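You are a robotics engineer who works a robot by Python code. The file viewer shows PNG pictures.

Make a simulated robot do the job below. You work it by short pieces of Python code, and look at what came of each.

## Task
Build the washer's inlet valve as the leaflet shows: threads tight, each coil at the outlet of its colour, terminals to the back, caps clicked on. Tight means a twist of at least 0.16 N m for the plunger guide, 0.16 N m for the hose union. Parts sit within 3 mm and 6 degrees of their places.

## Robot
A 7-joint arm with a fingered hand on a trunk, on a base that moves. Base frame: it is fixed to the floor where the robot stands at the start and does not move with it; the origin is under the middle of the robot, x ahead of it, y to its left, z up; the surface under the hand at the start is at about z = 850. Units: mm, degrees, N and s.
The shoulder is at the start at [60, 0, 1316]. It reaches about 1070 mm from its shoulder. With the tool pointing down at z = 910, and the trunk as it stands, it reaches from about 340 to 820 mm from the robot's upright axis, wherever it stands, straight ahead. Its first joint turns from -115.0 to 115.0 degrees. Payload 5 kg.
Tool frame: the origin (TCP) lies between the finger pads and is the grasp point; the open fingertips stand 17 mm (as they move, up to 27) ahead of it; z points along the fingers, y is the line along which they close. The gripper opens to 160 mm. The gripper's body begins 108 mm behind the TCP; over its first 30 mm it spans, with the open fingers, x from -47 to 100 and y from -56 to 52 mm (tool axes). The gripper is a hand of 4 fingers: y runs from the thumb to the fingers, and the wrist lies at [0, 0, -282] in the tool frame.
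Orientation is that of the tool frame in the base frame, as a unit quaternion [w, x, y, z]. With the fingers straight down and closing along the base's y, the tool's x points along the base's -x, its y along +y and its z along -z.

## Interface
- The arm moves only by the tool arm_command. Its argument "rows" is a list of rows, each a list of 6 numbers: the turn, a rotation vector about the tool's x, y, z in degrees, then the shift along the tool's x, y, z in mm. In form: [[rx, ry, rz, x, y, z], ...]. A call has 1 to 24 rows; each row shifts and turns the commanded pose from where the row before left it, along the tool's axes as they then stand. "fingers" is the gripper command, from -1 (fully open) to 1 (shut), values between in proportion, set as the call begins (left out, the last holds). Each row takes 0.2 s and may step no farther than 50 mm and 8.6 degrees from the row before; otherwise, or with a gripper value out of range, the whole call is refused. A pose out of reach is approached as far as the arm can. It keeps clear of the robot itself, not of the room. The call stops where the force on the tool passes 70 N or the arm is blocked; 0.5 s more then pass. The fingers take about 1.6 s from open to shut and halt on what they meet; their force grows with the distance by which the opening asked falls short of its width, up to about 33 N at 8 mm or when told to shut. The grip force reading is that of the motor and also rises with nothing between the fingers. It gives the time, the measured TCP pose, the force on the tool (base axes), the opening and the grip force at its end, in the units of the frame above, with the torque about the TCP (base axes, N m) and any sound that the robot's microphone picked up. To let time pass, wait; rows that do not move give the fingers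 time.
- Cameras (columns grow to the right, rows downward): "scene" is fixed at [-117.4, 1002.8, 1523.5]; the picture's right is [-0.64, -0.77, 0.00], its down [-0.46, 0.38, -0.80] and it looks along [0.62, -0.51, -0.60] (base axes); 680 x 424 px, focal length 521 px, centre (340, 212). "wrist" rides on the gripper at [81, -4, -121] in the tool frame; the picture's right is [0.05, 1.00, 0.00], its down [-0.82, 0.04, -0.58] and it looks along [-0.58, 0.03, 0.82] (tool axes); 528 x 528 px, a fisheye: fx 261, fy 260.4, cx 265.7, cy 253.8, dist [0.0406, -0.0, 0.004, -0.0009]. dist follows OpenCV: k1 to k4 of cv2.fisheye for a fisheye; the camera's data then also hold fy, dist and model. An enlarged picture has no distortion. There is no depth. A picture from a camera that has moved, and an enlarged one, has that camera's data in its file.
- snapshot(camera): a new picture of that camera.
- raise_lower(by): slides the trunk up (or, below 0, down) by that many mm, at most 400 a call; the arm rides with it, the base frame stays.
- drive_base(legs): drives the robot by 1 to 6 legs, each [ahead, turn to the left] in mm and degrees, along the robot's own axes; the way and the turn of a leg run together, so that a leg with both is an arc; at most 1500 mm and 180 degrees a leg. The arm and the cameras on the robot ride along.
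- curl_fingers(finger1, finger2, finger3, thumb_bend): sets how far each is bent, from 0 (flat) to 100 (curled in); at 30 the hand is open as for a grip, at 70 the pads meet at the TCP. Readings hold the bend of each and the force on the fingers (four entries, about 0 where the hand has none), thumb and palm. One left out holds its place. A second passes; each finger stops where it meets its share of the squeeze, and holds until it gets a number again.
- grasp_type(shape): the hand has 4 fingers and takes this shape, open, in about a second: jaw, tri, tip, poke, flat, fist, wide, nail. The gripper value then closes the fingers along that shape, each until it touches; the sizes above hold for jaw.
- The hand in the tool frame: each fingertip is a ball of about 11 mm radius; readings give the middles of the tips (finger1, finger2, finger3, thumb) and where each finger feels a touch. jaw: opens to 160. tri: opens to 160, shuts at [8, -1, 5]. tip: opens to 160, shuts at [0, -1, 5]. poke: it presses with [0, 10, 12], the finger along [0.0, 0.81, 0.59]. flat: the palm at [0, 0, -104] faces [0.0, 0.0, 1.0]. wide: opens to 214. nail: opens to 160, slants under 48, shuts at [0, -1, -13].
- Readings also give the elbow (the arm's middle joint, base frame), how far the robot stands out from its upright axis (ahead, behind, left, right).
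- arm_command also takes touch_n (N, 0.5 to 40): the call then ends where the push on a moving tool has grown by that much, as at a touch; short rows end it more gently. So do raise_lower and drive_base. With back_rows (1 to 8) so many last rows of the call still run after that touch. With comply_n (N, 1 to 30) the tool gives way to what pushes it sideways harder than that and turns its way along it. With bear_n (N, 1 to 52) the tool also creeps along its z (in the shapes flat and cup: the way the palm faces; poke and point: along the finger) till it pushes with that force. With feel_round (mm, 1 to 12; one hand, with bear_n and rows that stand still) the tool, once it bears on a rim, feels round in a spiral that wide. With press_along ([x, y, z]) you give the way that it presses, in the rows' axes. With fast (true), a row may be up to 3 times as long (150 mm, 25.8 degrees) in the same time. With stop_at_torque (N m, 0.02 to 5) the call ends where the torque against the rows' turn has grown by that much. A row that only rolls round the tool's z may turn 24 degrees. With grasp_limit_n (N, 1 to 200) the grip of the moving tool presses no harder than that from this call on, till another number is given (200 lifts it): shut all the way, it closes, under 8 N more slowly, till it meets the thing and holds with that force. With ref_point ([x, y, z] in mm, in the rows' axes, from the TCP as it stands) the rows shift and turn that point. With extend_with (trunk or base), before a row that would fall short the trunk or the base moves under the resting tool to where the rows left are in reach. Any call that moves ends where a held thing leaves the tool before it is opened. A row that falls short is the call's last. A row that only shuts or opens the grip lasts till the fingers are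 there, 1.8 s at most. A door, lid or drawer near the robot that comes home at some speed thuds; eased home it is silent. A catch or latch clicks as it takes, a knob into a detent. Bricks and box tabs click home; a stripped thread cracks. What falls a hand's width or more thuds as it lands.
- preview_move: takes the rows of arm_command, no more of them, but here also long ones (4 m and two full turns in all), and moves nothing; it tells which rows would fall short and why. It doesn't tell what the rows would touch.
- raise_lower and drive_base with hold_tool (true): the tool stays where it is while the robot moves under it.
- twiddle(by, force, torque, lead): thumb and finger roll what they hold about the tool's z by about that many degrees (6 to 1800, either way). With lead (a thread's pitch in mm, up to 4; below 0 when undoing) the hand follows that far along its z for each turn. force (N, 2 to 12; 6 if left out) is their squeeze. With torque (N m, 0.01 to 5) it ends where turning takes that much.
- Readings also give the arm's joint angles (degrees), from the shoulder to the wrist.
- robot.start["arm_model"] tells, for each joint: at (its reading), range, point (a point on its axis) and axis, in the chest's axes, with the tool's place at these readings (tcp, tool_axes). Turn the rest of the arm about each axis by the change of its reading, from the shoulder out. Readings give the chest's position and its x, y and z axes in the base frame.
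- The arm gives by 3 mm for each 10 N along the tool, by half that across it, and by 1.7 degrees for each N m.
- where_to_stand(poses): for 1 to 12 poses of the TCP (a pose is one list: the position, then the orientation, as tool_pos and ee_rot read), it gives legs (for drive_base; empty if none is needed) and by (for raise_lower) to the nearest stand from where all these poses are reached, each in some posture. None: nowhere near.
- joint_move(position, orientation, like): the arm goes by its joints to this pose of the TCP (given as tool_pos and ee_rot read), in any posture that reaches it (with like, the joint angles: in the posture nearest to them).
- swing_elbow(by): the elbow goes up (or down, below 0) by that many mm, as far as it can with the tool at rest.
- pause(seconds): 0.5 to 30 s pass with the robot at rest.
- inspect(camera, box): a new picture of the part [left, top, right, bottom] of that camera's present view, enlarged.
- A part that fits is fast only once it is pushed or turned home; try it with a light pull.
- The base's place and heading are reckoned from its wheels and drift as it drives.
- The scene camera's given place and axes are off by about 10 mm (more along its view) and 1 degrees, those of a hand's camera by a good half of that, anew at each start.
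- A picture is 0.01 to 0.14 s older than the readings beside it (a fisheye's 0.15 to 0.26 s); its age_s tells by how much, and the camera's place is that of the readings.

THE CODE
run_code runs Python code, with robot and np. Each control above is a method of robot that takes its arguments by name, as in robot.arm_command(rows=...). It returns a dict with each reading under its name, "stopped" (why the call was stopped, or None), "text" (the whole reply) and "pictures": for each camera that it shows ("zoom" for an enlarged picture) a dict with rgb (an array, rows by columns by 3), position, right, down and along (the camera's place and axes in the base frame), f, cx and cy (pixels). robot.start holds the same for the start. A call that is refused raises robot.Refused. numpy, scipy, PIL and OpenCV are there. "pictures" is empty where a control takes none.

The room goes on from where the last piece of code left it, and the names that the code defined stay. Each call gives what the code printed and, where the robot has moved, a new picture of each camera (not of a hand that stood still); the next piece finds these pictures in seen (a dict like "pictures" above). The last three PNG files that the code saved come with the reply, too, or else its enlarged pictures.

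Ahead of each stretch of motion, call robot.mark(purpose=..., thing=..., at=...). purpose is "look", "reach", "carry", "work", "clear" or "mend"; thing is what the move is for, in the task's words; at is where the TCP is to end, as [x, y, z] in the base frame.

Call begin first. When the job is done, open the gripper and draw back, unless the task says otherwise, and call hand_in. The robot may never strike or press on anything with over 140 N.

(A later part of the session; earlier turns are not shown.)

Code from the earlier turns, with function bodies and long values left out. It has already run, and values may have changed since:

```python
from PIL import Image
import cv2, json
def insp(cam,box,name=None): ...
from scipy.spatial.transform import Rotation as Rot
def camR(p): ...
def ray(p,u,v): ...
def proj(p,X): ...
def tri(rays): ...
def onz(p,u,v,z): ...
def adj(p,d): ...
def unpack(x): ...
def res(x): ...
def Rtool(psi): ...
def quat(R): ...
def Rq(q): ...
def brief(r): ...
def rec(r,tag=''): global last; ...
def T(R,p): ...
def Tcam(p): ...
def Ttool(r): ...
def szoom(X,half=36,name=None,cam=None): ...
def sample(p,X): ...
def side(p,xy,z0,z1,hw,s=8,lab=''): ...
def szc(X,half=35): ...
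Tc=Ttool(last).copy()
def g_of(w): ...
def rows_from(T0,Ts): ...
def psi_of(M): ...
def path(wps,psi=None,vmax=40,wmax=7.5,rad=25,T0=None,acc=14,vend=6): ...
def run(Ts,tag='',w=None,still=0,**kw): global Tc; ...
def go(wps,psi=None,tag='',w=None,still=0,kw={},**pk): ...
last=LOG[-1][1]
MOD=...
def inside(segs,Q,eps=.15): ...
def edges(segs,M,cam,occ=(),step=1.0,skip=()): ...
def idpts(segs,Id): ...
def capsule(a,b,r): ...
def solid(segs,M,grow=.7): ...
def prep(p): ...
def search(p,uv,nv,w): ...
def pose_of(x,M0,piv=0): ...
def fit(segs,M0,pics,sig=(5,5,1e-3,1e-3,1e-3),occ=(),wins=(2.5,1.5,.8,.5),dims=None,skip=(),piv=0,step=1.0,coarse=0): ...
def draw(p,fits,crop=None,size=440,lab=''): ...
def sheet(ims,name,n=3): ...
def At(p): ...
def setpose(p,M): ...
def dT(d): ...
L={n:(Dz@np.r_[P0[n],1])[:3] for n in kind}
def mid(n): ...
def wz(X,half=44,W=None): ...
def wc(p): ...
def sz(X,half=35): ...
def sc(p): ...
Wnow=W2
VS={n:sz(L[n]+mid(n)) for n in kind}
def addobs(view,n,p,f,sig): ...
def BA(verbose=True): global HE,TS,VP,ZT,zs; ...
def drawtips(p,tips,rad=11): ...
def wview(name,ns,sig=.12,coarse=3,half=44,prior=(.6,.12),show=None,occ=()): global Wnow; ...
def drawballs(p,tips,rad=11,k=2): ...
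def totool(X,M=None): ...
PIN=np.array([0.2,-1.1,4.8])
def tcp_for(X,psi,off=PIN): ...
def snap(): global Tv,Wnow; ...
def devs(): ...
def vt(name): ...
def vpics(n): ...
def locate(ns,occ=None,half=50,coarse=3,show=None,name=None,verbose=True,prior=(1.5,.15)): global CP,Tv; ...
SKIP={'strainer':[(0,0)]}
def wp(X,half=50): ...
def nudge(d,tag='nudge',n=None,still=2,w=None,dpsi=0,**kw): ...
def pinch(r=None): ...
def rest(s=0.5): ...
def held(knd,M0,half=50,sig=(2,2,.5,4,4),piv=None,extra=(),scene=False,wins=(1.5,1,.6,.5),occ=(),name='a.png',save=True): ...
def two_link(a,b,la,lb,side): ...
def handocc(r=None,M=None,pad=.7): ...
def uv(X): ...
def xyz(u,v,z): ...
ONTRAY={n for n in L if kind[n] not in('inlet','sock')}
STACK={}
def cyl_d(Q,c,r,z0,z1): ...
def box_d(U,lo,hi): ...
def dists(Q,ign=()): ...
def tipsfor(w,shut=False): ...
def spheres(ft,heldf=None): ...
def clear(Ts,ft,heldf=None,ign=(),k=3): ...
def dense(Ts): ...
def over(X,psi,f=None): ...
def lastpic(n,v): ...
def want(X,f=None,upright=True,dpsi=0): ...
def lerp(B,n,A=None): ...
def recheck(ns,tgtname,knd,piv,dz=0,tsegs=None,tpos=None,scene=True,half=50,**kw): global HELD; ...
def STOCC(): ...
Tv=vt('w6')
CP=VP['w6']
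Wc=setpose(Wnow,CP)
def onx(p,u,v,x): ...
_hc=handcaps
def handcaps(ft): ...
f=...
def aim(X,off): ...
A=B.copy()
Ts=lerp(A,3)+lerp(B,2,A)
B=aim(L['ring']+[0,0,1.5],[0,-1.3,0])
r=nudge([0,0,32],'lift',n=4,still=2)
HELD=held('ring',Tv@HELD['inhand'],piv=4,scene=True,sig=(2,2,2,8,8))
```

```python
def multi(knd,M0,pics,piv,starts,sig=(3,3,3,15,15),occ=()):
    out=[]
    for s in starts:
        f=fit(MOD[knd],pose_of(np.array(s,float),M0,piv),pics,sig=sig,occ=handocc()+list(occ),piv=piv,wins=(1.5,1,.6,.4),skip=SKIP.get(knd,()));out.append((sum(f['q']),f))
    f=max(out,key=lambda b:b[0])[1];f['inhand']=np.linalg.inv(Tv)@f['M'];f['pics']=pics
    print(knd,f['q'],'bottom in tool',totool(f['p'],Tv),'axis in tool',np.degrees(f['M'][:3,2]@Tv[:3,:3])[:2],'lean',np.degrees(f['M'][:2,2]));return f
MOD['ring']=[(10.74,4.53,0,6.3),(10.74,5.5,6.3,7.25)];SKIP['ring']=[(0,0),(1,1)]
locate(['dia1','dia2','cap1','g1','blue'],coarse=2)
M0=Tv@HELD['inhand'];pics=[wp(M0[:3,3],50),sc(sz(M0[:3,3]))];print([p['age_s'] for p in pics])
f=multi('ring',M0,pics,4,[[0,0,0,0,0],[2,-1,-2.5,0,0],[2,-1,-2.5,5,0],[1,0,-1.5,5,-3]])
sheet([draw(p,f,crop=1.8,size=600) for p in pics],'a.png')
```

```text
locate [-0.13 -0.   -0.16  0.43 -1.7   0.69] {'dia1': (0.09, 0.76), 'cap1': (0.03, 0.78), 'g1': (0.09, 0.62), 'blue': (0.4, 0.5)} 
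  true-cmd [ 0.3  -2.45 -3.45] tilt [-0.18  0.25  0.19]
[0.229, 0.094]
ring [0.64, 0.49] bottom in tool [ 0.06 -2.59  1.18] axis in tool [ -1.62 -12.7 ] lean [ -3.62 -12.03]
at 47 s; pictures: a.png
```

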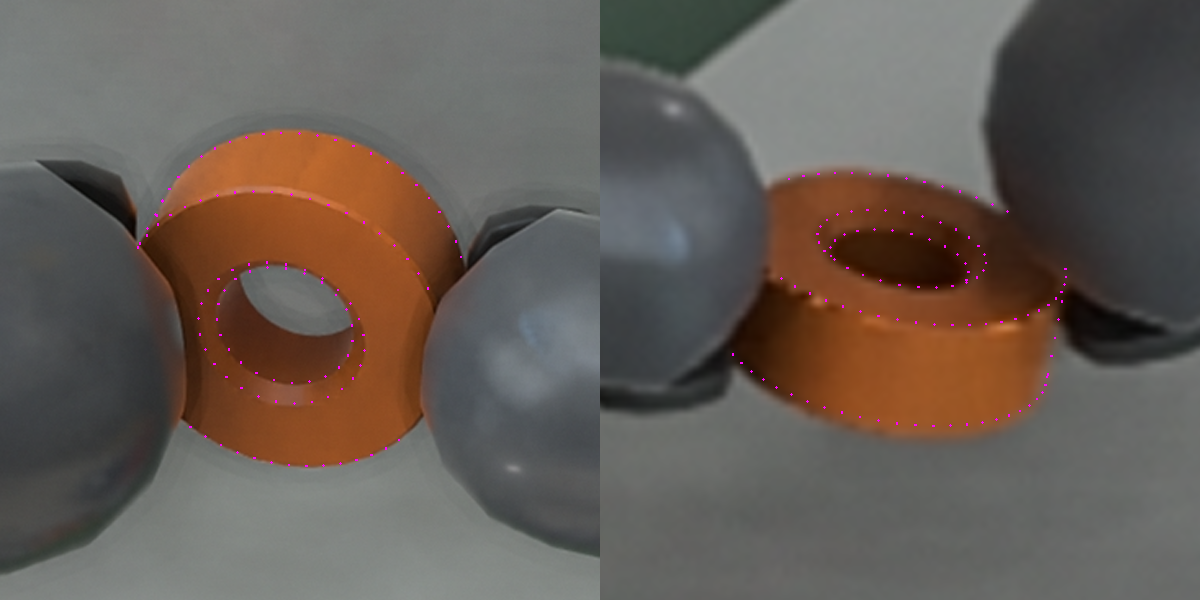

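```python
HELD=f
rest(0.7);print(last['fingertips'],last['finger forces'],last.get('touch'))
locate(['dia1','dia2','cap1','g1','blue'],coarse=2)
M0=Tv@HELD['inhand'];pics=[wp(M0[:3,3],50),sc(sz(M0[:3,3]))]
f=multi('ring',M0,pics,4,[[0,0,0,0,0],[1,-.5,-1,0,0],[0,0,-1,4,0]])
sheet([draw(p,f,crop=1.8,size=600) for p in pics],'a.png')
```

```text
rest t=47.3 pos=[773.2, 364.7, 884.7] F=[-0.4, 0.1, -0.2] M=[-0.01, -0.01, 0.02] w=13.2 ff=5.2 stop=None
[[30.1, 100.6, 1.9], [0.3, 15.7, -11.5], [-30.5, 100.6, 0.8], [0.1, -22.2, -14.1]] [0.1, 3.4, 0.1, 0.0, 3.7, 0.0] [None, [0.6, 8.7, -4.9], None, [-2.6, -12.8, -1.7]]
locate [-0.12  0.01 -0.16  0.07 -1.07  1.02] {'dia1': (0.08, 0.73), 'cap1': (0.04, 0.76), 'g1': (0.11, 0.6), 'blue': (0.4, 0.48)} 
  true-cmd [-0.27 -1.81 -3.28] tilt [-0.17  0.3   0.18]
ring [0.66, 0.52] bottom in tool [ 0.15 -2.62  0.97] axis in tool [ -1.33 -12.51] lean [ -3.75 -11.74]
at 47 s; pictures: scene, wrist, a.png
```

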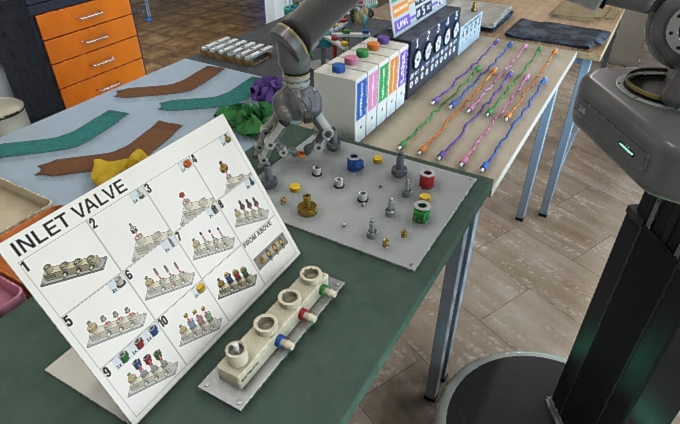

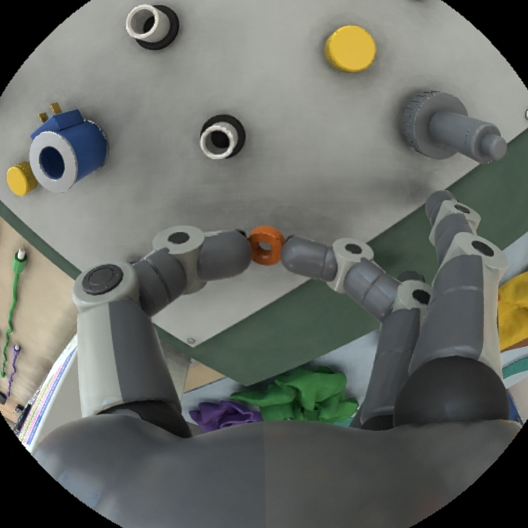

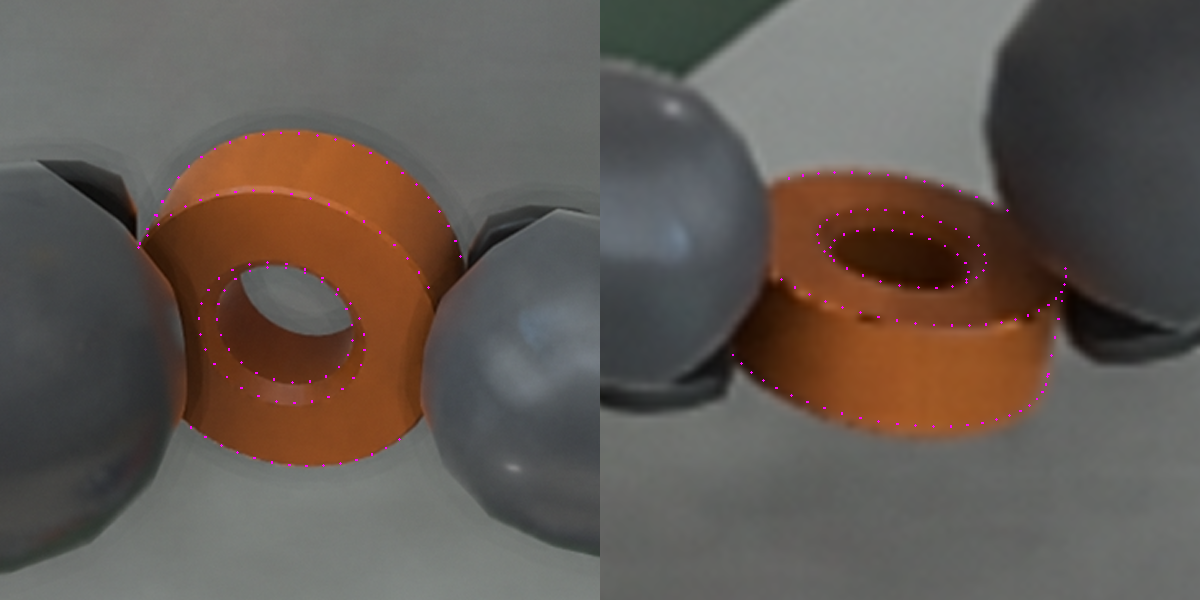

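```python
HELD=f
Tc[:3,:3]=Rot.from_euler('z',.3,degrees=True).as_matrix()@Tc[:3,:3]
def seed(): Tc[:3,3]=Tv[:3,3]
seed()
_path=path
def path(wps,psi=None,R=None,T0=None,**k):
    T0=Tc if T0 is None else T0
    if R is None: return _path(wps,psi,T0=T0,**k)
    psi=psi_of(T(R,[0,0,0]));Ts=_path(wps,psi,T0=T0,**k);tl=Rot.from_matrix(Rtool(psi).T@R).as_rotvec()
    P=np.array([T0[:3,3]]+[M[:3,3] for M in Ts]);s=np.cumsum(np.linalg.norm(np.diff(P,axis=0),axis=1));s/=s[-1]
    for M,x in zip(Ts,s): M[:3,:3]=M[:3,:3]@Rot.from_rotvec(tl*x).as_matrix()
    return Ts
def level(psi,f=None,k=1):
    f=f or HELD;R=Rtool(psi);a=R@f['inhand'][:3,2];return Rot.from_rotvec(np.cross(a,[0,0,1.])*k).as_matrix()@R
def overR(X,R,f=None): f=f or HELD;return np.array(X,float)-R@f['inhand'][:3,3]
Rf=level(5,k=.9);tgt=overR(L['inlet']+[0,0,11.6+6],Rf);here=Tc[:3,3]
Ts=path([here*[1,1,0]+[0,0,965],xyz(uv(L['b'])[0]+10,230,985),tgt+[0,0,28],tgt],R=Rf,rad=45,vmax=36,acc=10)
print(len(Ts),tgt,clear(dense(Ts),last['fingertips'],HELD,k=5))
r=run(Ts[:24],'carry') if len(Ts)<=20 and False else None
```

```text
26 [337.74 798.94 930.87] [(9.5, 'strainer'), (15.4, 'inlet'), (17.7, 'g1'), (21.5, 'table'), (33.9, 'leaflet')]
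at 47 s; pictures: none, as the robot has not moved
```

```python
Ts=path([here*[1,1,0]+[0,0,965],xyz(uv(L['b'])[0]+10,230,985),tgt+[0,0,28],tgt],R=Rf,rad=45,vmax=42,acc=11);print(len(Ts))
r=run(Ts,'carry');rest(0.8)
def check(ns,knd,piv,tpos,tsegs,starts=([0,0,0,0,0],),sig=(2,2,1.5,6,6),half=50,scene=True,name=None,coarse=3,crop=1.4,tM=None):
    "locate the hand, fit the held part, show it with its target"
    global HELD
    snap();hocc=solid(HELD['segs'],Tv@HELD['inhand'],2.5)
    locate(ns,occ=handocc()+[hocc]+STOCC(),coarse=coarse,half=55,prior=(2.5,.2),name=name)
    M0=Tv@HELD['inhand'];h=max(s[3] for s in MOD[knd]);c=M0[:3,3]+[0,0,h/2-4]
    pics=[wp(c,half),sc(sz(c))];tM=At(tpos) if tM is None else tM
    HELD=multi(knd,M0,pics if scene else pics[:1],piv,starts,sig=sig,occ=[solid(tsegs,tM,.1)])
    ex=dict(segs=tsegs,M=tM,occ=handocc()+[solid(HELD['segs'],HELD['M'],.2)])
    sheet([draw(p,[HELD,ex],crop=crop,size=620) for p in pics],'a.png')
    print('  bottom minus target',HELD['p']-tpos,'tips',last['fingertips'][1],last['fingertips'][3]);return HELD['p']-tpos
PINTOP=STACK['strainer'][1]+[-.1,-.2,35.3]
e=check(['inlet','b','r','g'],'ring',4,PINTOP,[(3.97,0,-11,-1.2),(2.94,0,-1.2,0)],name='w7')
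```

```text
23
carry t=52.3 pos=[340.8, 800.2, 930.9] F=[0.5, -0.3, 0.0] M=[-0.01, 0.02, 0.01] w=13.1 ff=5.4 stop=None dev [3.06 1.26 0.03] [ 0.19 -0.28 -0.25] []
rest t=53.1 pos=[340.8, 800.1, 931.3] F=[-0.4, -0.2, -0.8] M=[-0.02, 0.03, -0.04] w=13.1 ff=5.4 stop=None
locate [-0.03  0.    0.03 -1.26 -0.32  0.54] {'inlet': (0.02, 0.54), 'b': (0.02, 0.68), 'r': (0.02, 0.7), 'g': (0.01, 0.6)} 
  true-cmd [ 1.95  1.5  -0.45] tilt [-11.11  -2.43  -0.48]
ring [0.7, 0.49] bottom in tool [ 0.06 -2.38  0.72] axis in tool [ -0.77 -12.61] lean [-0.57 -1.49]
  bottom minus target [1.94 2.18 5.73] tips [0.3, 15.7, -11.5] [0.1, -22.2, -14.1]
at 53 s; pictures: scene, wrist, a.png
```

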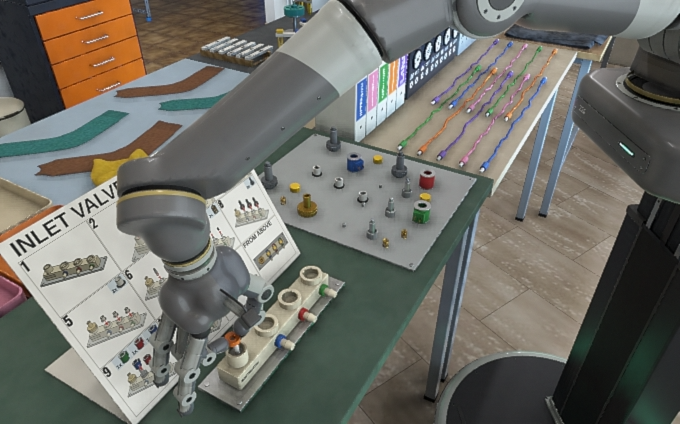

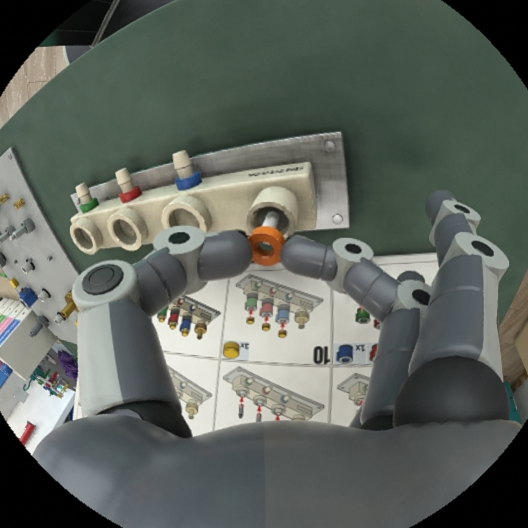

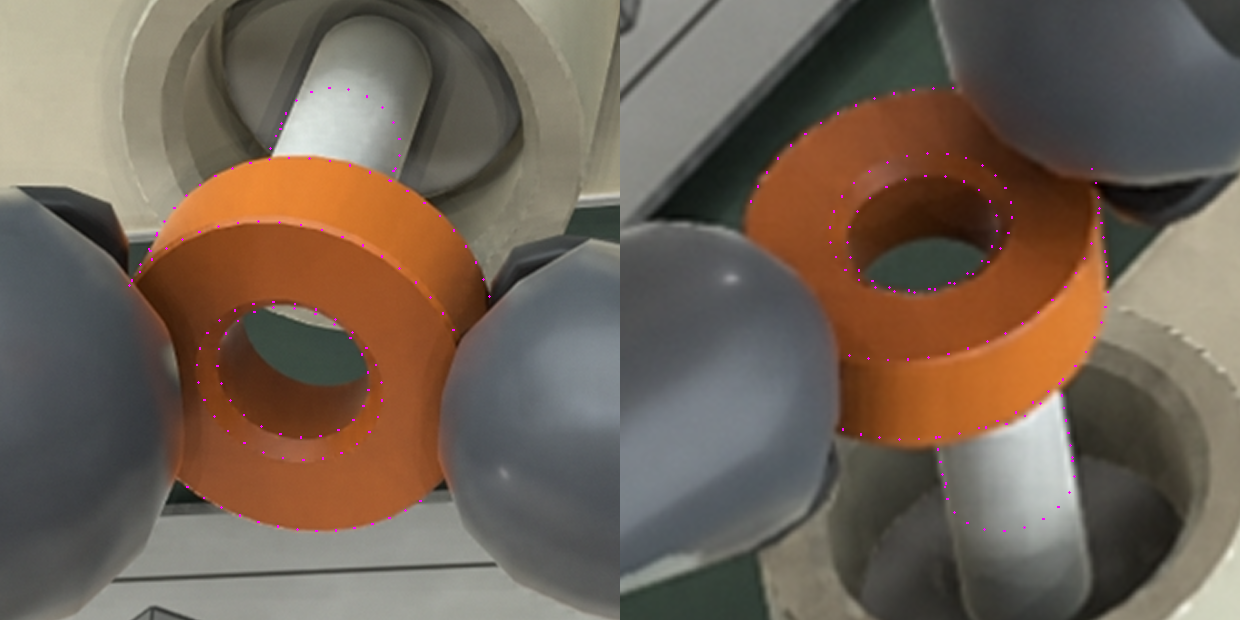

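```python
r=run(lerp(want(PINTOP+[0,0,1.5],upright=False),2),'align',still=4)
e=check(['inlet','b','r','g'],'ring',4,PINTOP,[(3.97,0,-11,-1.2),(2.94,0,-1.2,0)],coarse=2)
```

```text
align t=54.4 pos=[337.7, 799.4, 926.2] F=[-0.2, 0.0, -0.5] M=[-0.01, 0.0, 0.02] w=13.1 ff=5.1 stop=None dev [ 1.9   2.65 -0.45] [-0.05  0.05 -0.28] []
locate [-0.08 -0.07  0.05  0.53  1.22  0.92] {'inlet': (0.04, 0.7), 'b': (0.02, 0.7), 'r': (0.05, 0.68), 'g': (0.04, 0.6)} 
  true-cmd [ 1.11  2.53 -0.02] tilt [-11.43  -2.14  -0.41]
ring [0.72, 0.43] bottom in tool [-0.13 -2.4   0.97] axis in tool [ -0.6  -12.41] lean [-0.47 -0.98]
  bottom minus target [-0.65  0.97  1.72] tips [0.3, 15.7, -11.5] [0.1, -22.2, -14.1]
at 54 s; pictures: scene, wrist, a.png
```

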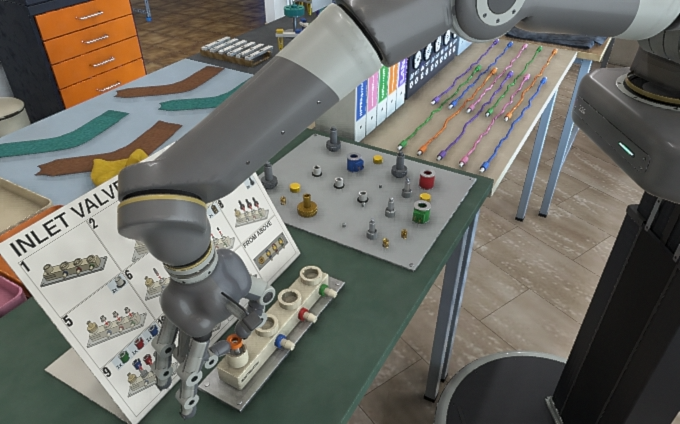

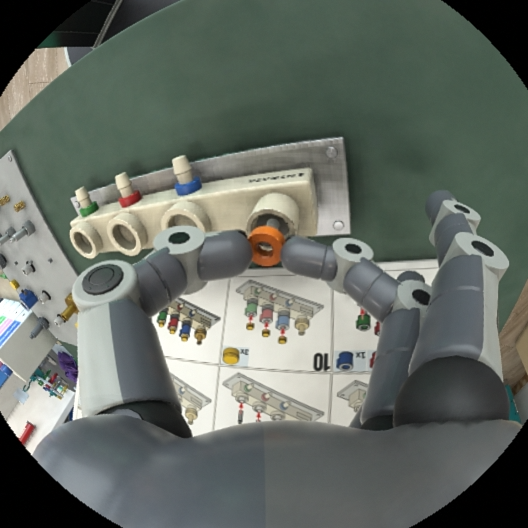

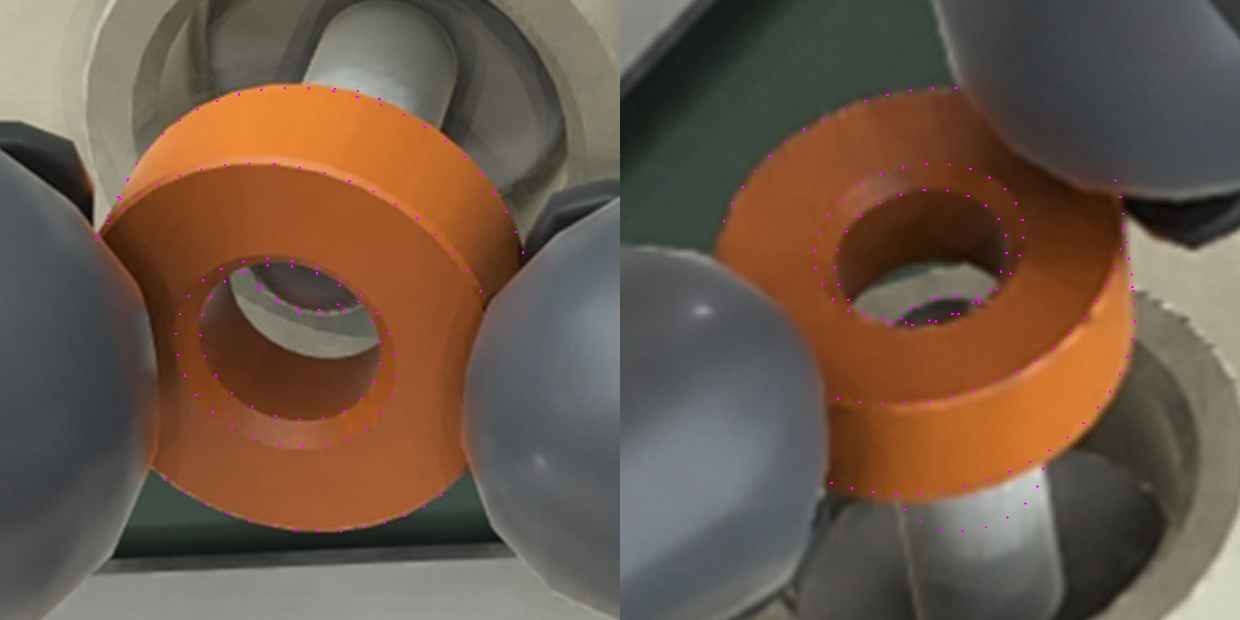

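```python
A=want(PINTOP+[0,0,0.8],upright=False);B=A.copy();B[2,3]-=9.8
r=run(lerp(A,1)+lerp(B,4,A),'insert',touch_n=2.5)
Tkeep=B.copy()
rest(0.6)
e=check(['inlet','b','r','g'],'ring',4,PINTOP,[(3.97,0,-11,-1.2),(2.94,0,-1.2,0)],coarse=2,crop=1.8)
```

```text
insert t=55.9 pos=[337.9, 798.1, 916.2] F=[0.9, -0.6, -0.1] M=[-0.01, -0.03, -0.01] w=13.1 ff=5.2 stop=None dev [1.45 2.31 0.27] [-0.05  0.05 -0.28] []
rest t=56.5 pos=[338.0, 798.2, 916.4] F=[0.1, 0.6, 0.1] M=[-0.01, 0.04, 0.01] w=13.1 ff=4.8 stop=None
locate [-0.07 -0.01  0.   -1.4  -0.09  0.5 ] {'inlet': (0.01, 0.72), 'b': (0.03, 0.69), 'r': (0.02, 0.64), 'g': (0.02, 0.6)} 
  true-cmd [0.27 2.97 0.95] tilt [-11.44  -2.12  -0.41]
ring [0.76, 0.45] bottom in tool [ 0.06 -2.29  0.96] axis in tool [ -1.41 -12.94] lean [ 0.41 -1.45]
  bottom minus target [-1.04  0.54 -8.05] tips [0.3, 15.7, -11.5] [0.1, -22.2, -14.1]
at 56 s; pictures: scene, wrist, a.png
```

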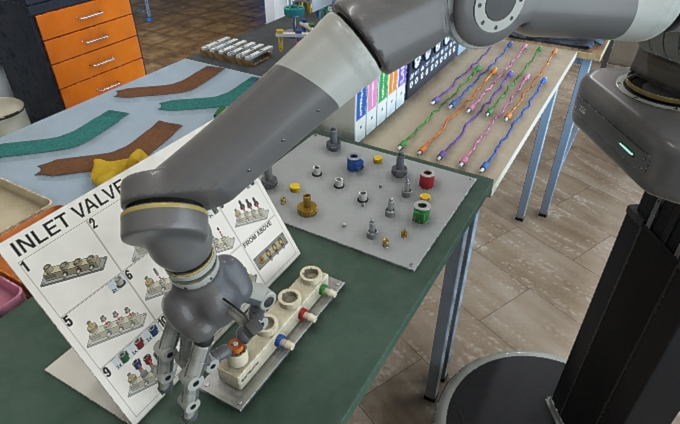

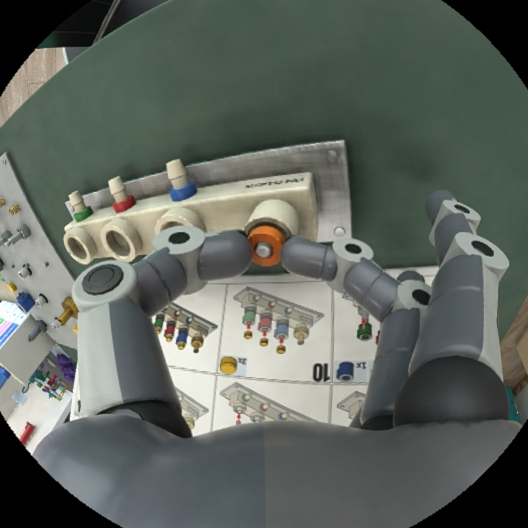

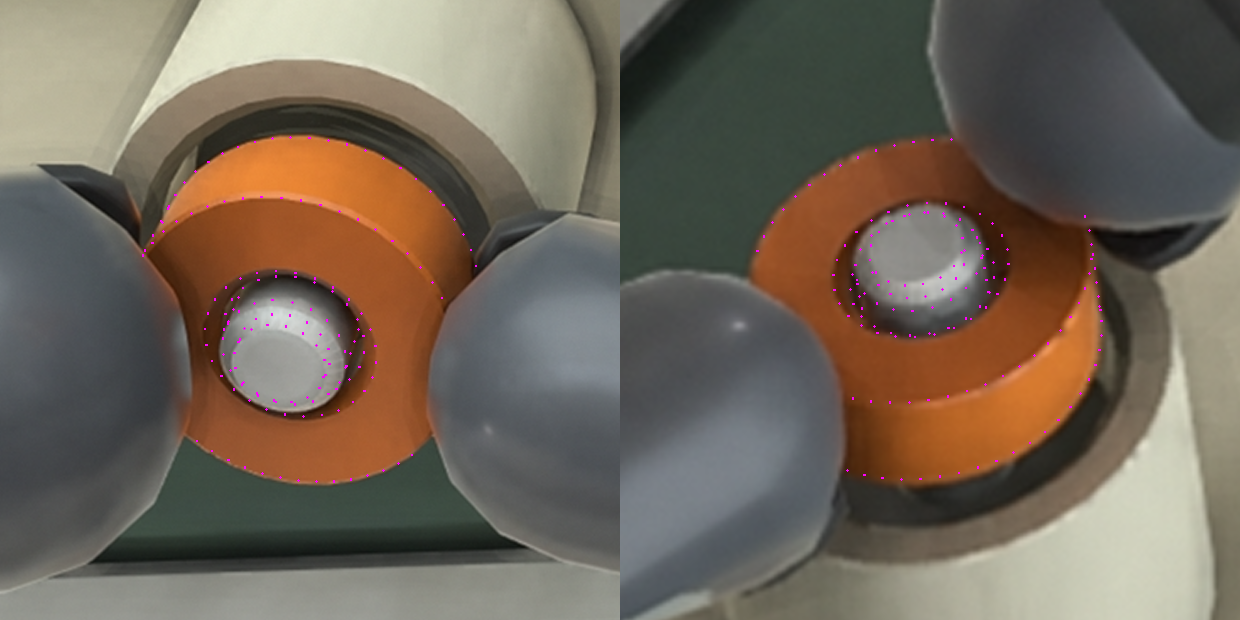

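```python
robot.mark(purpose='clear',thing='orange ring',at=(Tc[:3,3]+[0,0,50]).tolist())
r=run([],'open',w=32,still=1)
seed();here=Tc[:3,3].copy()
# which yaw is free at the union?
def yawscan(X,ft,ign,rng=range(-60,131,10),off=PIN,heldf=None):
    for ps in rng:
        M=T(Rtool(ps),tcp_for(X,ps,off));print(ps,clear([M],ft[0],heldf,ign,2),clear([M],ft[1],heldf,ign,2))
TIPO=lambda w:tipsfor(w);TIPS=lambda w:[[30,96,4],[0,w/2+9,5.8],[-30,96,4],[0,-w/2-11,4]]
yawscan(L['union']+[0,0,33],(TIPO(28),TIPS(16)),('union','table'))
```

```text
open t=57.9 pos=[338.0, 798.2, 916.4] F=[-0.3, -0.4, -0.6] M=[0.01, -0.03, 0.01] w=31.1 ff=0.1 stop=None dev [1.55 2.41 0.47] [-0.05  0.05 -0.28] []
-60 [(11.4, 'g1'), (21.6, 'sp3')] [(13.9, 'g1'), (29.2, 'sp3')]
-50 [(22.5, 'sp3'), (26.3, 'g1')] [(25.8, 'g1'), (27.4, 'sp3')]
-40 [(22.9, 'leaflet'), (25.1, 'sp3')] [(29.7, 'sp3'), (33.1, 'leaflet')]
-30 [(8.3, 'leaflet'), (29.2, 'sp3')] [(23.9, 'leaflet'), (34.2, 'sp3')]
-20 [(-3.1, 'leaflet'), (33.9, 'sp3')] [(15.9, 'leaflet'), (36.7, 'sp3')]
-10 [(-11.2, 'leaflet'), (38.0, 'sp3')] [(10.4, 'leaflet'), (39.4, 'sp3')]
0 [(-15.6, 'leaflet'), (42.2, 'sp3')] [(7.9, 'leaflet'), (42.4, 'sp3')]
10 [(-16.2, 'leaflet'), (46.5, 'sp3')] [(8.4, 'leaflet'), (45.4, 'sp3')]
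20 [(-12.9, 'leaflet'), (50.6, 'sp3')] [(12.1, 'leaflet'), (48.4, 'sp3')]
30 [(-16.2, 'leaflet'), (47.2, 'sp3')] [(8.5, 'leaflet'), (45.7, 'sp3')]
40 [(-15.8, 'leaflet'), (43.1, 'sp3')] [(7.7, 'leaflet'), (42.7, 'sp3')]
50 [(-8.7, 'leaflet'), (38.9, 'sp3')] [(10.0, 'leaflet'), (39.8, 'sp3')]
60 [(10.3, 'leaflet'), (34.8, 'sp3')] [(15.3, 'leaflet'), (37.0, 'sp3')]
70 [(27.7, 'leaflet'), (31.0, 'sp3')] [(25.5, 'leaflet'), (34.5, 'sp3')]
80 [(27.7, 'sp3'), (34.0, 'pl1')] [(32.3, 'sp3'), (39.7, 'leaflet')]
90 [(20.5, 'pl1'), (25.0, 'sp3')] [(30.6, 'sp3'), (39.0, 'pl1')]
100 [(21.2, 'pl1'), (23.2, 'sp3')] [(29.5, 'sp3'), (41.9, 'pl1')]
110 [(22.4, 'sp3'), (30.0, 'pl1')] [(29.0, 'sp3'), (47.7, 'pl1')]
120 [(19.0, 'pl1'), (22.8, 'sp3')] [(29.3, 'sp3'), (36.1, 'dia3')]
130 [(23.6, 'pl1'), (24.2, 'sp3')] [(21.7, 'dia3'), (30.2, 'sp3')]
at 58 s; pictures: scene, wrist
```

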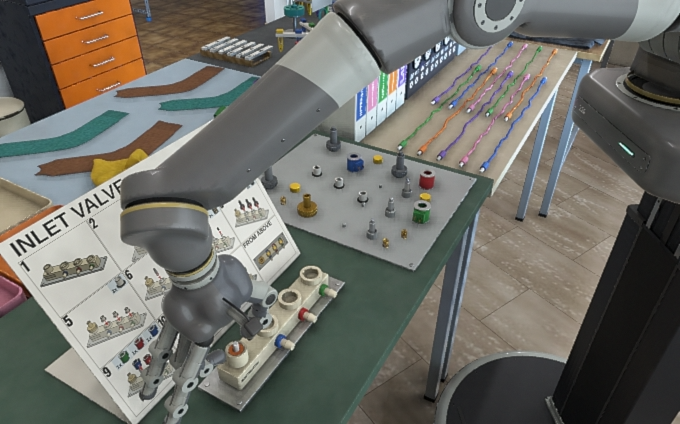

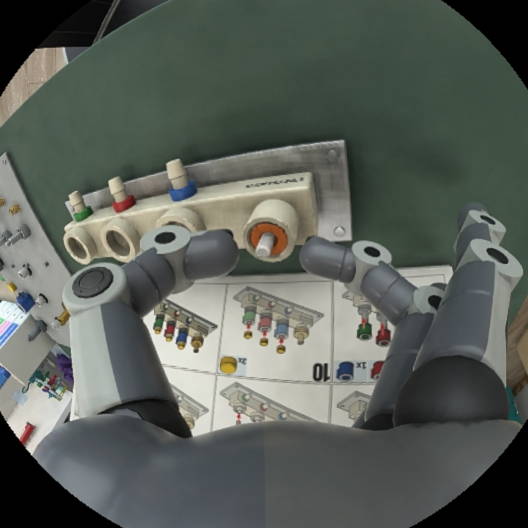

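```python
def seat(knd,X,dzs,occ=(),pics=None,name='b.png',sig=(.5,.5,2,2,2),crop=2.2):
    pics=pics or [sc(sz(np.array(X)+[0,0,10]))];best=[]
    for dz in dzs:
        f=fit(MOD[knd],At(np.array(X)+[0,0,dz]),pics,sig=sig,occ=list(occ),wins=(1,.6),skip=SKIP.get(knd,()));best.append((sum(f['q']),f))
    f=max(best,key=lambda b:b[0])[1];print(knd,'seat',f['p']-X,f['q'],'lean',np.degrees(f['M'][:2,2]))
    if name: sheet([draw(p,f,crop=crop,size=500) for p in pics],name)
    return f
f=seat('ring',L['inlet'],[-11,-9.8,-8,-6],occ=[solid(MOD['inlet'],At(L['inlet']),.1),solid(MOD['strainer'],At(STACK['strainer'][1]),.3)],pics=[sc(sz(L['inlet'])),wp(L['inlet'])] if snap() is not None else None)
tgt=tcp_for(L['union']+[0,0,105],85)
Ts=path([here+[0,0,55],xyz(uv(L['b'])[0]+10,250,985),tgt],85,rad=45,vmax=42)
print(len(Ts),clear(dense(Ts)[2:],last['fingertips'],ign=('table',),k=4), clear([Ts[-1]],[[30,124,-14],[0,90,7],[-30,124,-14],[0,-93,4]]))
print(robot.preview_move(rows=rows_from(Tc,Ts))['text'])
```

```text
ring seat [ 0.1   0.21 -7.94] [0.49, 0.71] lean [-1.63  0.95]
17 [(19.5, 'inlet'), (19.6, 'strainer'), (40.3, 'body'), (44.0, 'leaflet')] [(46.4, 'g1'), (74.1, 'leaflet'), (77.6, 'pl1')]
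every row is in reach
fingertips at the last pose, as now bent (base frame): [[478.0, 448.0, 979.0], [577.0, 469.0, 977.0], [482.0, 508.0, 979.0], [632.0, 464.0, 980.0]]
at 58 s; pictures: scene, wrist, b.png
```

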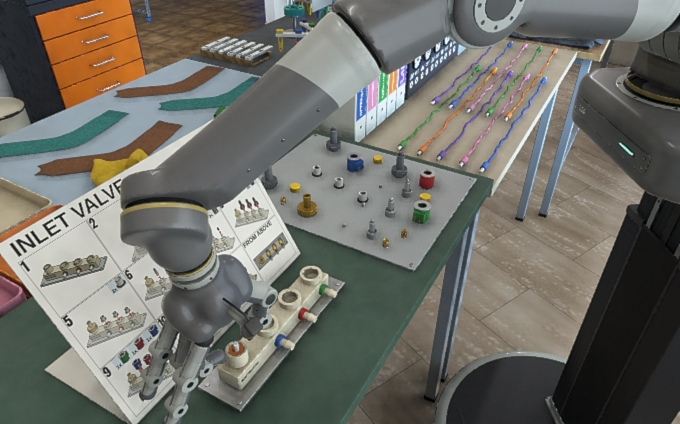

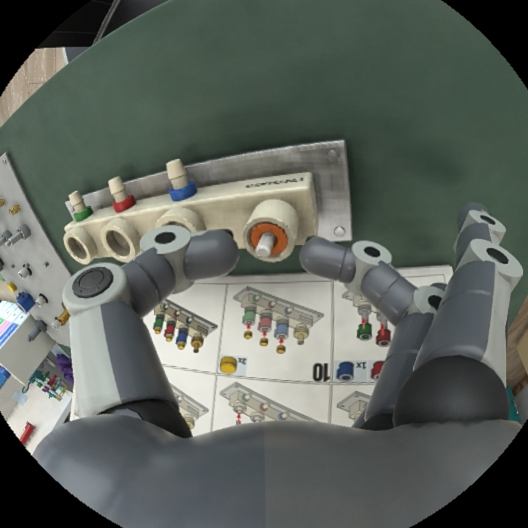

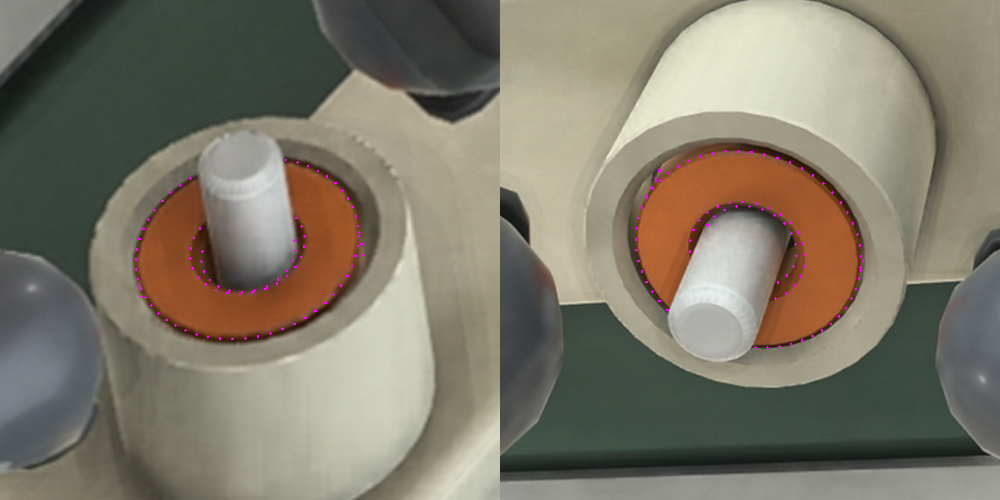

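```python
locate(['inlet','b','r','g'],coarse=2,half=55)
pics=[sc(sz(L['inlet'])),wp(L['inlet'],44)]
fr=seat('ring',L['inlet'],[-10,-9,-8],occ=[solid(MOD['inlet'],At(L['inlet']),.1),solid(MOD['strainer'],At(STACK['strainer'][1]),.3)],pics=pics,name=None)
fs=seat('strainer',L['inlet'],[-24.5,-23.7,-22.5,-21.5],occ=[solid(MOD['inlet'],At(L['inlet']),.1),solid(MOD['ring'],fr['M'],.1)],pics=pics,name=None)
sheet([draw(p,[fr,fs],crop=1.5,size=620) for p in pics],'a.png')
p=insp('scene',[205,150,262,205]);Image.fromarray(p['rgb']).save('b.png')
p=insp('wrist',[300,320,388,408]);Image.fromarray(p['rgb']).save('c.png')
```

```text
locate [-0.07 -0.   -0.02 -1.23 -0.04  0.58] {'inlet': (0.02, 0.72), 'b': (0.05, 0.6), 'r': (0.03, 0.69), 'g': (0.04, 0.57)} 
  true-cmd [0.14 0.04 0.06] tilt [-11.43  -2.1   -0.42]
ring seat [ 0.1   0.33 -7.91] [0.58, 0.73] lean [-1.16  0.1 ]
strainer seat [ -0.01  -0.29 -22.75] [0.61, 0.63] lean [-0.26 -0.11]
at 58 s; pictures: a.png, b.png, c.png
```

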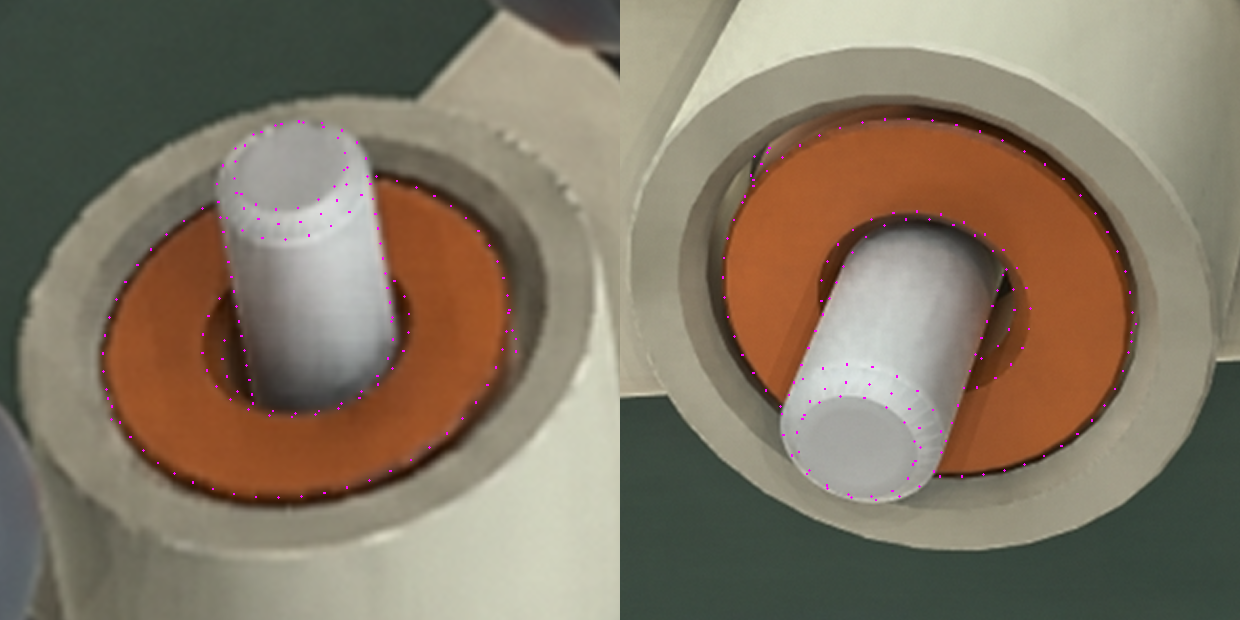

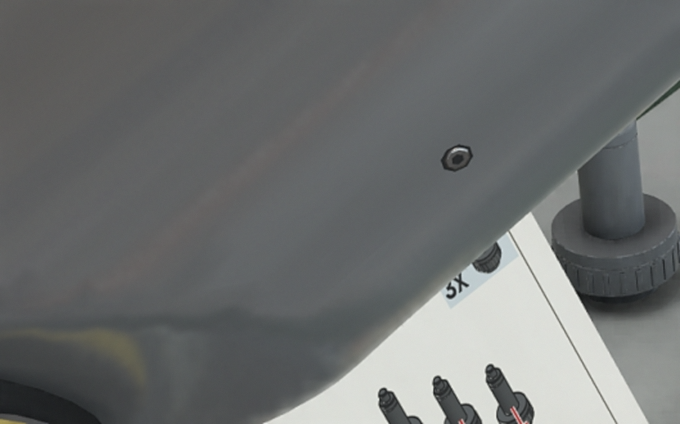

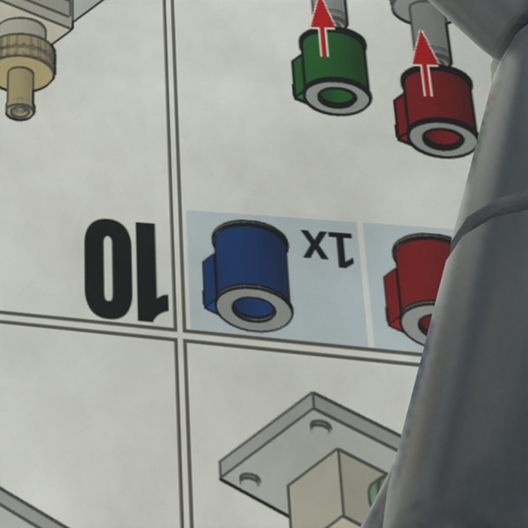

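```python
STACK['strainer']=(MOD['strainer'],L['inlet']+[0,-.2,-22.75]);STACK['ring']=(MOD['ring'],L['inlet']+[0,0,-7.9])
robot.mark(purpose='reach',thing='hose union',at=tcp_for(L['union']+[0,0,33],85).tolist())
r=run(Ts,'to union')
r=rec(robot.grasp_type(shape='tip'))
tgt=tcp_for(L['union']+[0,0,56],85)
Ts=path([tgt],85,vmax=7,acc=4,vend=4);print(len(Ts),clear(dense(Ts),r['fingertips'],ign=('table',)))
r=run(Ts,'down',w=30,still=5);print(r['fingertips'])
locate(['union','dia2','dia3','dia1','cap1','g1','sp3','pl1','blue'],name='w8',coarse=4,prior=(2.5,.25),show='b.png')
BA()
```

```text
to union t=61.6 pos=[602.0, 464.6, 966.4] F=[0.7, 0.4, -1.4] M=[0.04, 0.02, 0.0] w=31.7 ff=0.1 stop=None dev [-1.34 -3.4   1.03] [-0.08  0.08 -0.27] []
9 [(28.9, 'g1'), (32.1, 'cap1'), (36.8, 'pl1')]
down t=65.8 pos=[600.9, 466.8, 917.1] F=[0.2, 0.3, -0.6] M=[-0.02, -0.02, 0.0] w=30.1 ff=0.0 stop=None dev [-2.44 -1.2   0.73] [-0.08 -0.08 -0.43] []
[[29.8, 122.7, -12.7], [-0.2, 21.9, 4.7], [-30.5, 120.2, -9.9], [0.2, -28.4, 3.0]]
locate [ 0.07 -0.05 -0.09 -0.58  3.67  1.35] {'union': (0.07, 0.7), 'dia2': (0.1, 0.69), 'dia3': (0.07, 0.65), 'cap1': (0.07, 0.84), 'g1': (0.2, 0.58), 'pl1': (0.14, 0.5)} 
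  true-cmd [-3.46 -1.17 -0.08] tilt [-0.12 -0.39 -0.37]
HE [-0.39 -0.54 -0.52 -0.6   0.53 -1.54] [0.11 0.1  0.12 0.42 0.41 0.41] 
scene [-0.42 -0.36 -1.14 -0.05  4.74 -5.77] 
z [855.35 912.58 900.51] [0.73 0.92 0.87]
w2 [ 0.1   0.05  0.04  1.29 -0.12 -1.17] rms 0.08
w0 [-0.06 -0.12 -0.16 -1.05  2.48 -0.4 ] rms 0.34
w3 [-0.05  0.   -0.04 -0.2   1.39 -0.06] rms 0.18
w4 [-0.    0.04 -0.03  1.05 -0.5   0.24] rms 0.15
w5 [-0.08 -0.04  0.06 -0.21 -0.34  0.58] rms 0.05
w6 [-0.02  0.05  0.03 -0.66 -1.98 -0.56] rms 0.1
w7 [-0.02  0.01  0.01 -0.5  -0.19  0.05] rms 0.02
w8 [ 0.07  0.   -0.06 -0.25  2.36  1.12] rms 0.09
S rms 0.31
at 66 s; pictures: scene, wrist, b.png
```

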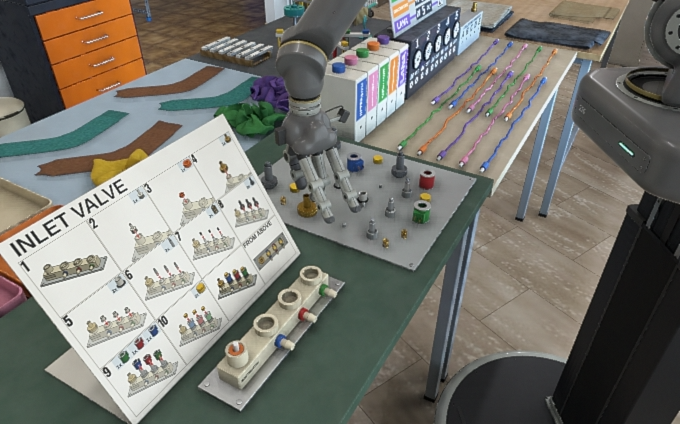

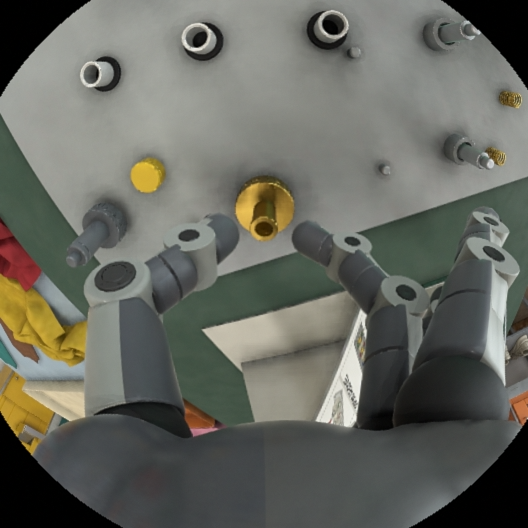

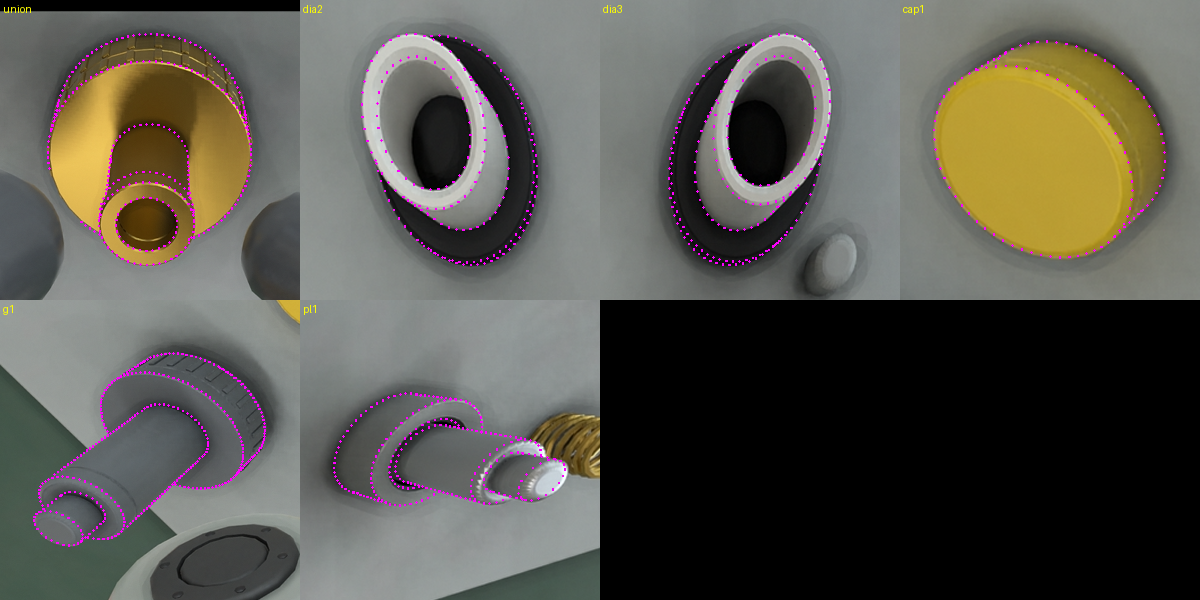

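```python
Tc[:3,:3]=Rot.from_euler('z',-.3,degrees=True).as_matrix()@Tc[:3,:3]
Tv=vt('w8');CP=VP['w8']
f=fit(MOD['union'],At(L['union']),[lastpic('union','w8'),lastpic('union','w2'),sc(VS['union'])],sig=(1,1,.1,1e-3,1e-3),dims=[(0,0),(1,0),(2,0),(2,1),[(0,3),(1,2)],(2,3)],wins=(.8,.5,.4));print(f['x'],f['q'])
MOD['union']=[tuple(map(float,s)) for s in f['segs']]
B=aim(L['union']+[0,0,32],[0,-2.2,4.5]);A=B.copy();A[2,3]+=12
r=run(lerp(A,2)+lerp(B,2,A),'down',still=4)
locate(['union','dia2','dia3','cap1','g1','pl1'],coarse=2)
print('stem in tool',totool(L['union']+[0,0,32],Tv),pinch(),last['fingertips'])
```

```text
[ 0.01  0.08 -0.04  0.   -0.   -0.09 -0.06  0.02 -0.12 -0.88 -0.23] [0.74, 0.6, 0.53]
down t=67.5 pos=[604.3, 467.8, 890.8] F=[0.5, -0.4, -0.6] M=[0.01, 0.0, -0.03] w=29.1 ff=0.1 stop=None dev [-1.37 -1.35 -1.26] [-0.08 -0.08 -0.13] []
locate [ 0.01  0.02  0.04 -0.33  0.7  -1.16] {'union': (0.06, 0.74), 'dia2': (0.02, 0.75), 'cap1': (0.08, 0.83), 'g1': (0.13, 0.55)} 
  true-cmd [-2.47 -2.54 -0.68] tilt [-0.06 -0.41 -0.15]
stem in tool [-0.38 -1.83  4.03] [ 0.55 -1.75  5.4 ] [[29.7, 121.9, -12.6], [0.4, 24.5, 7.0], [-29.9, 123.3, -13.1], [0.7, -28.0, 3.8]]
at 68 s; pictures: scene, wrist, 314_zoom.png, 315_zoom.png, 316_zoom.png
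```

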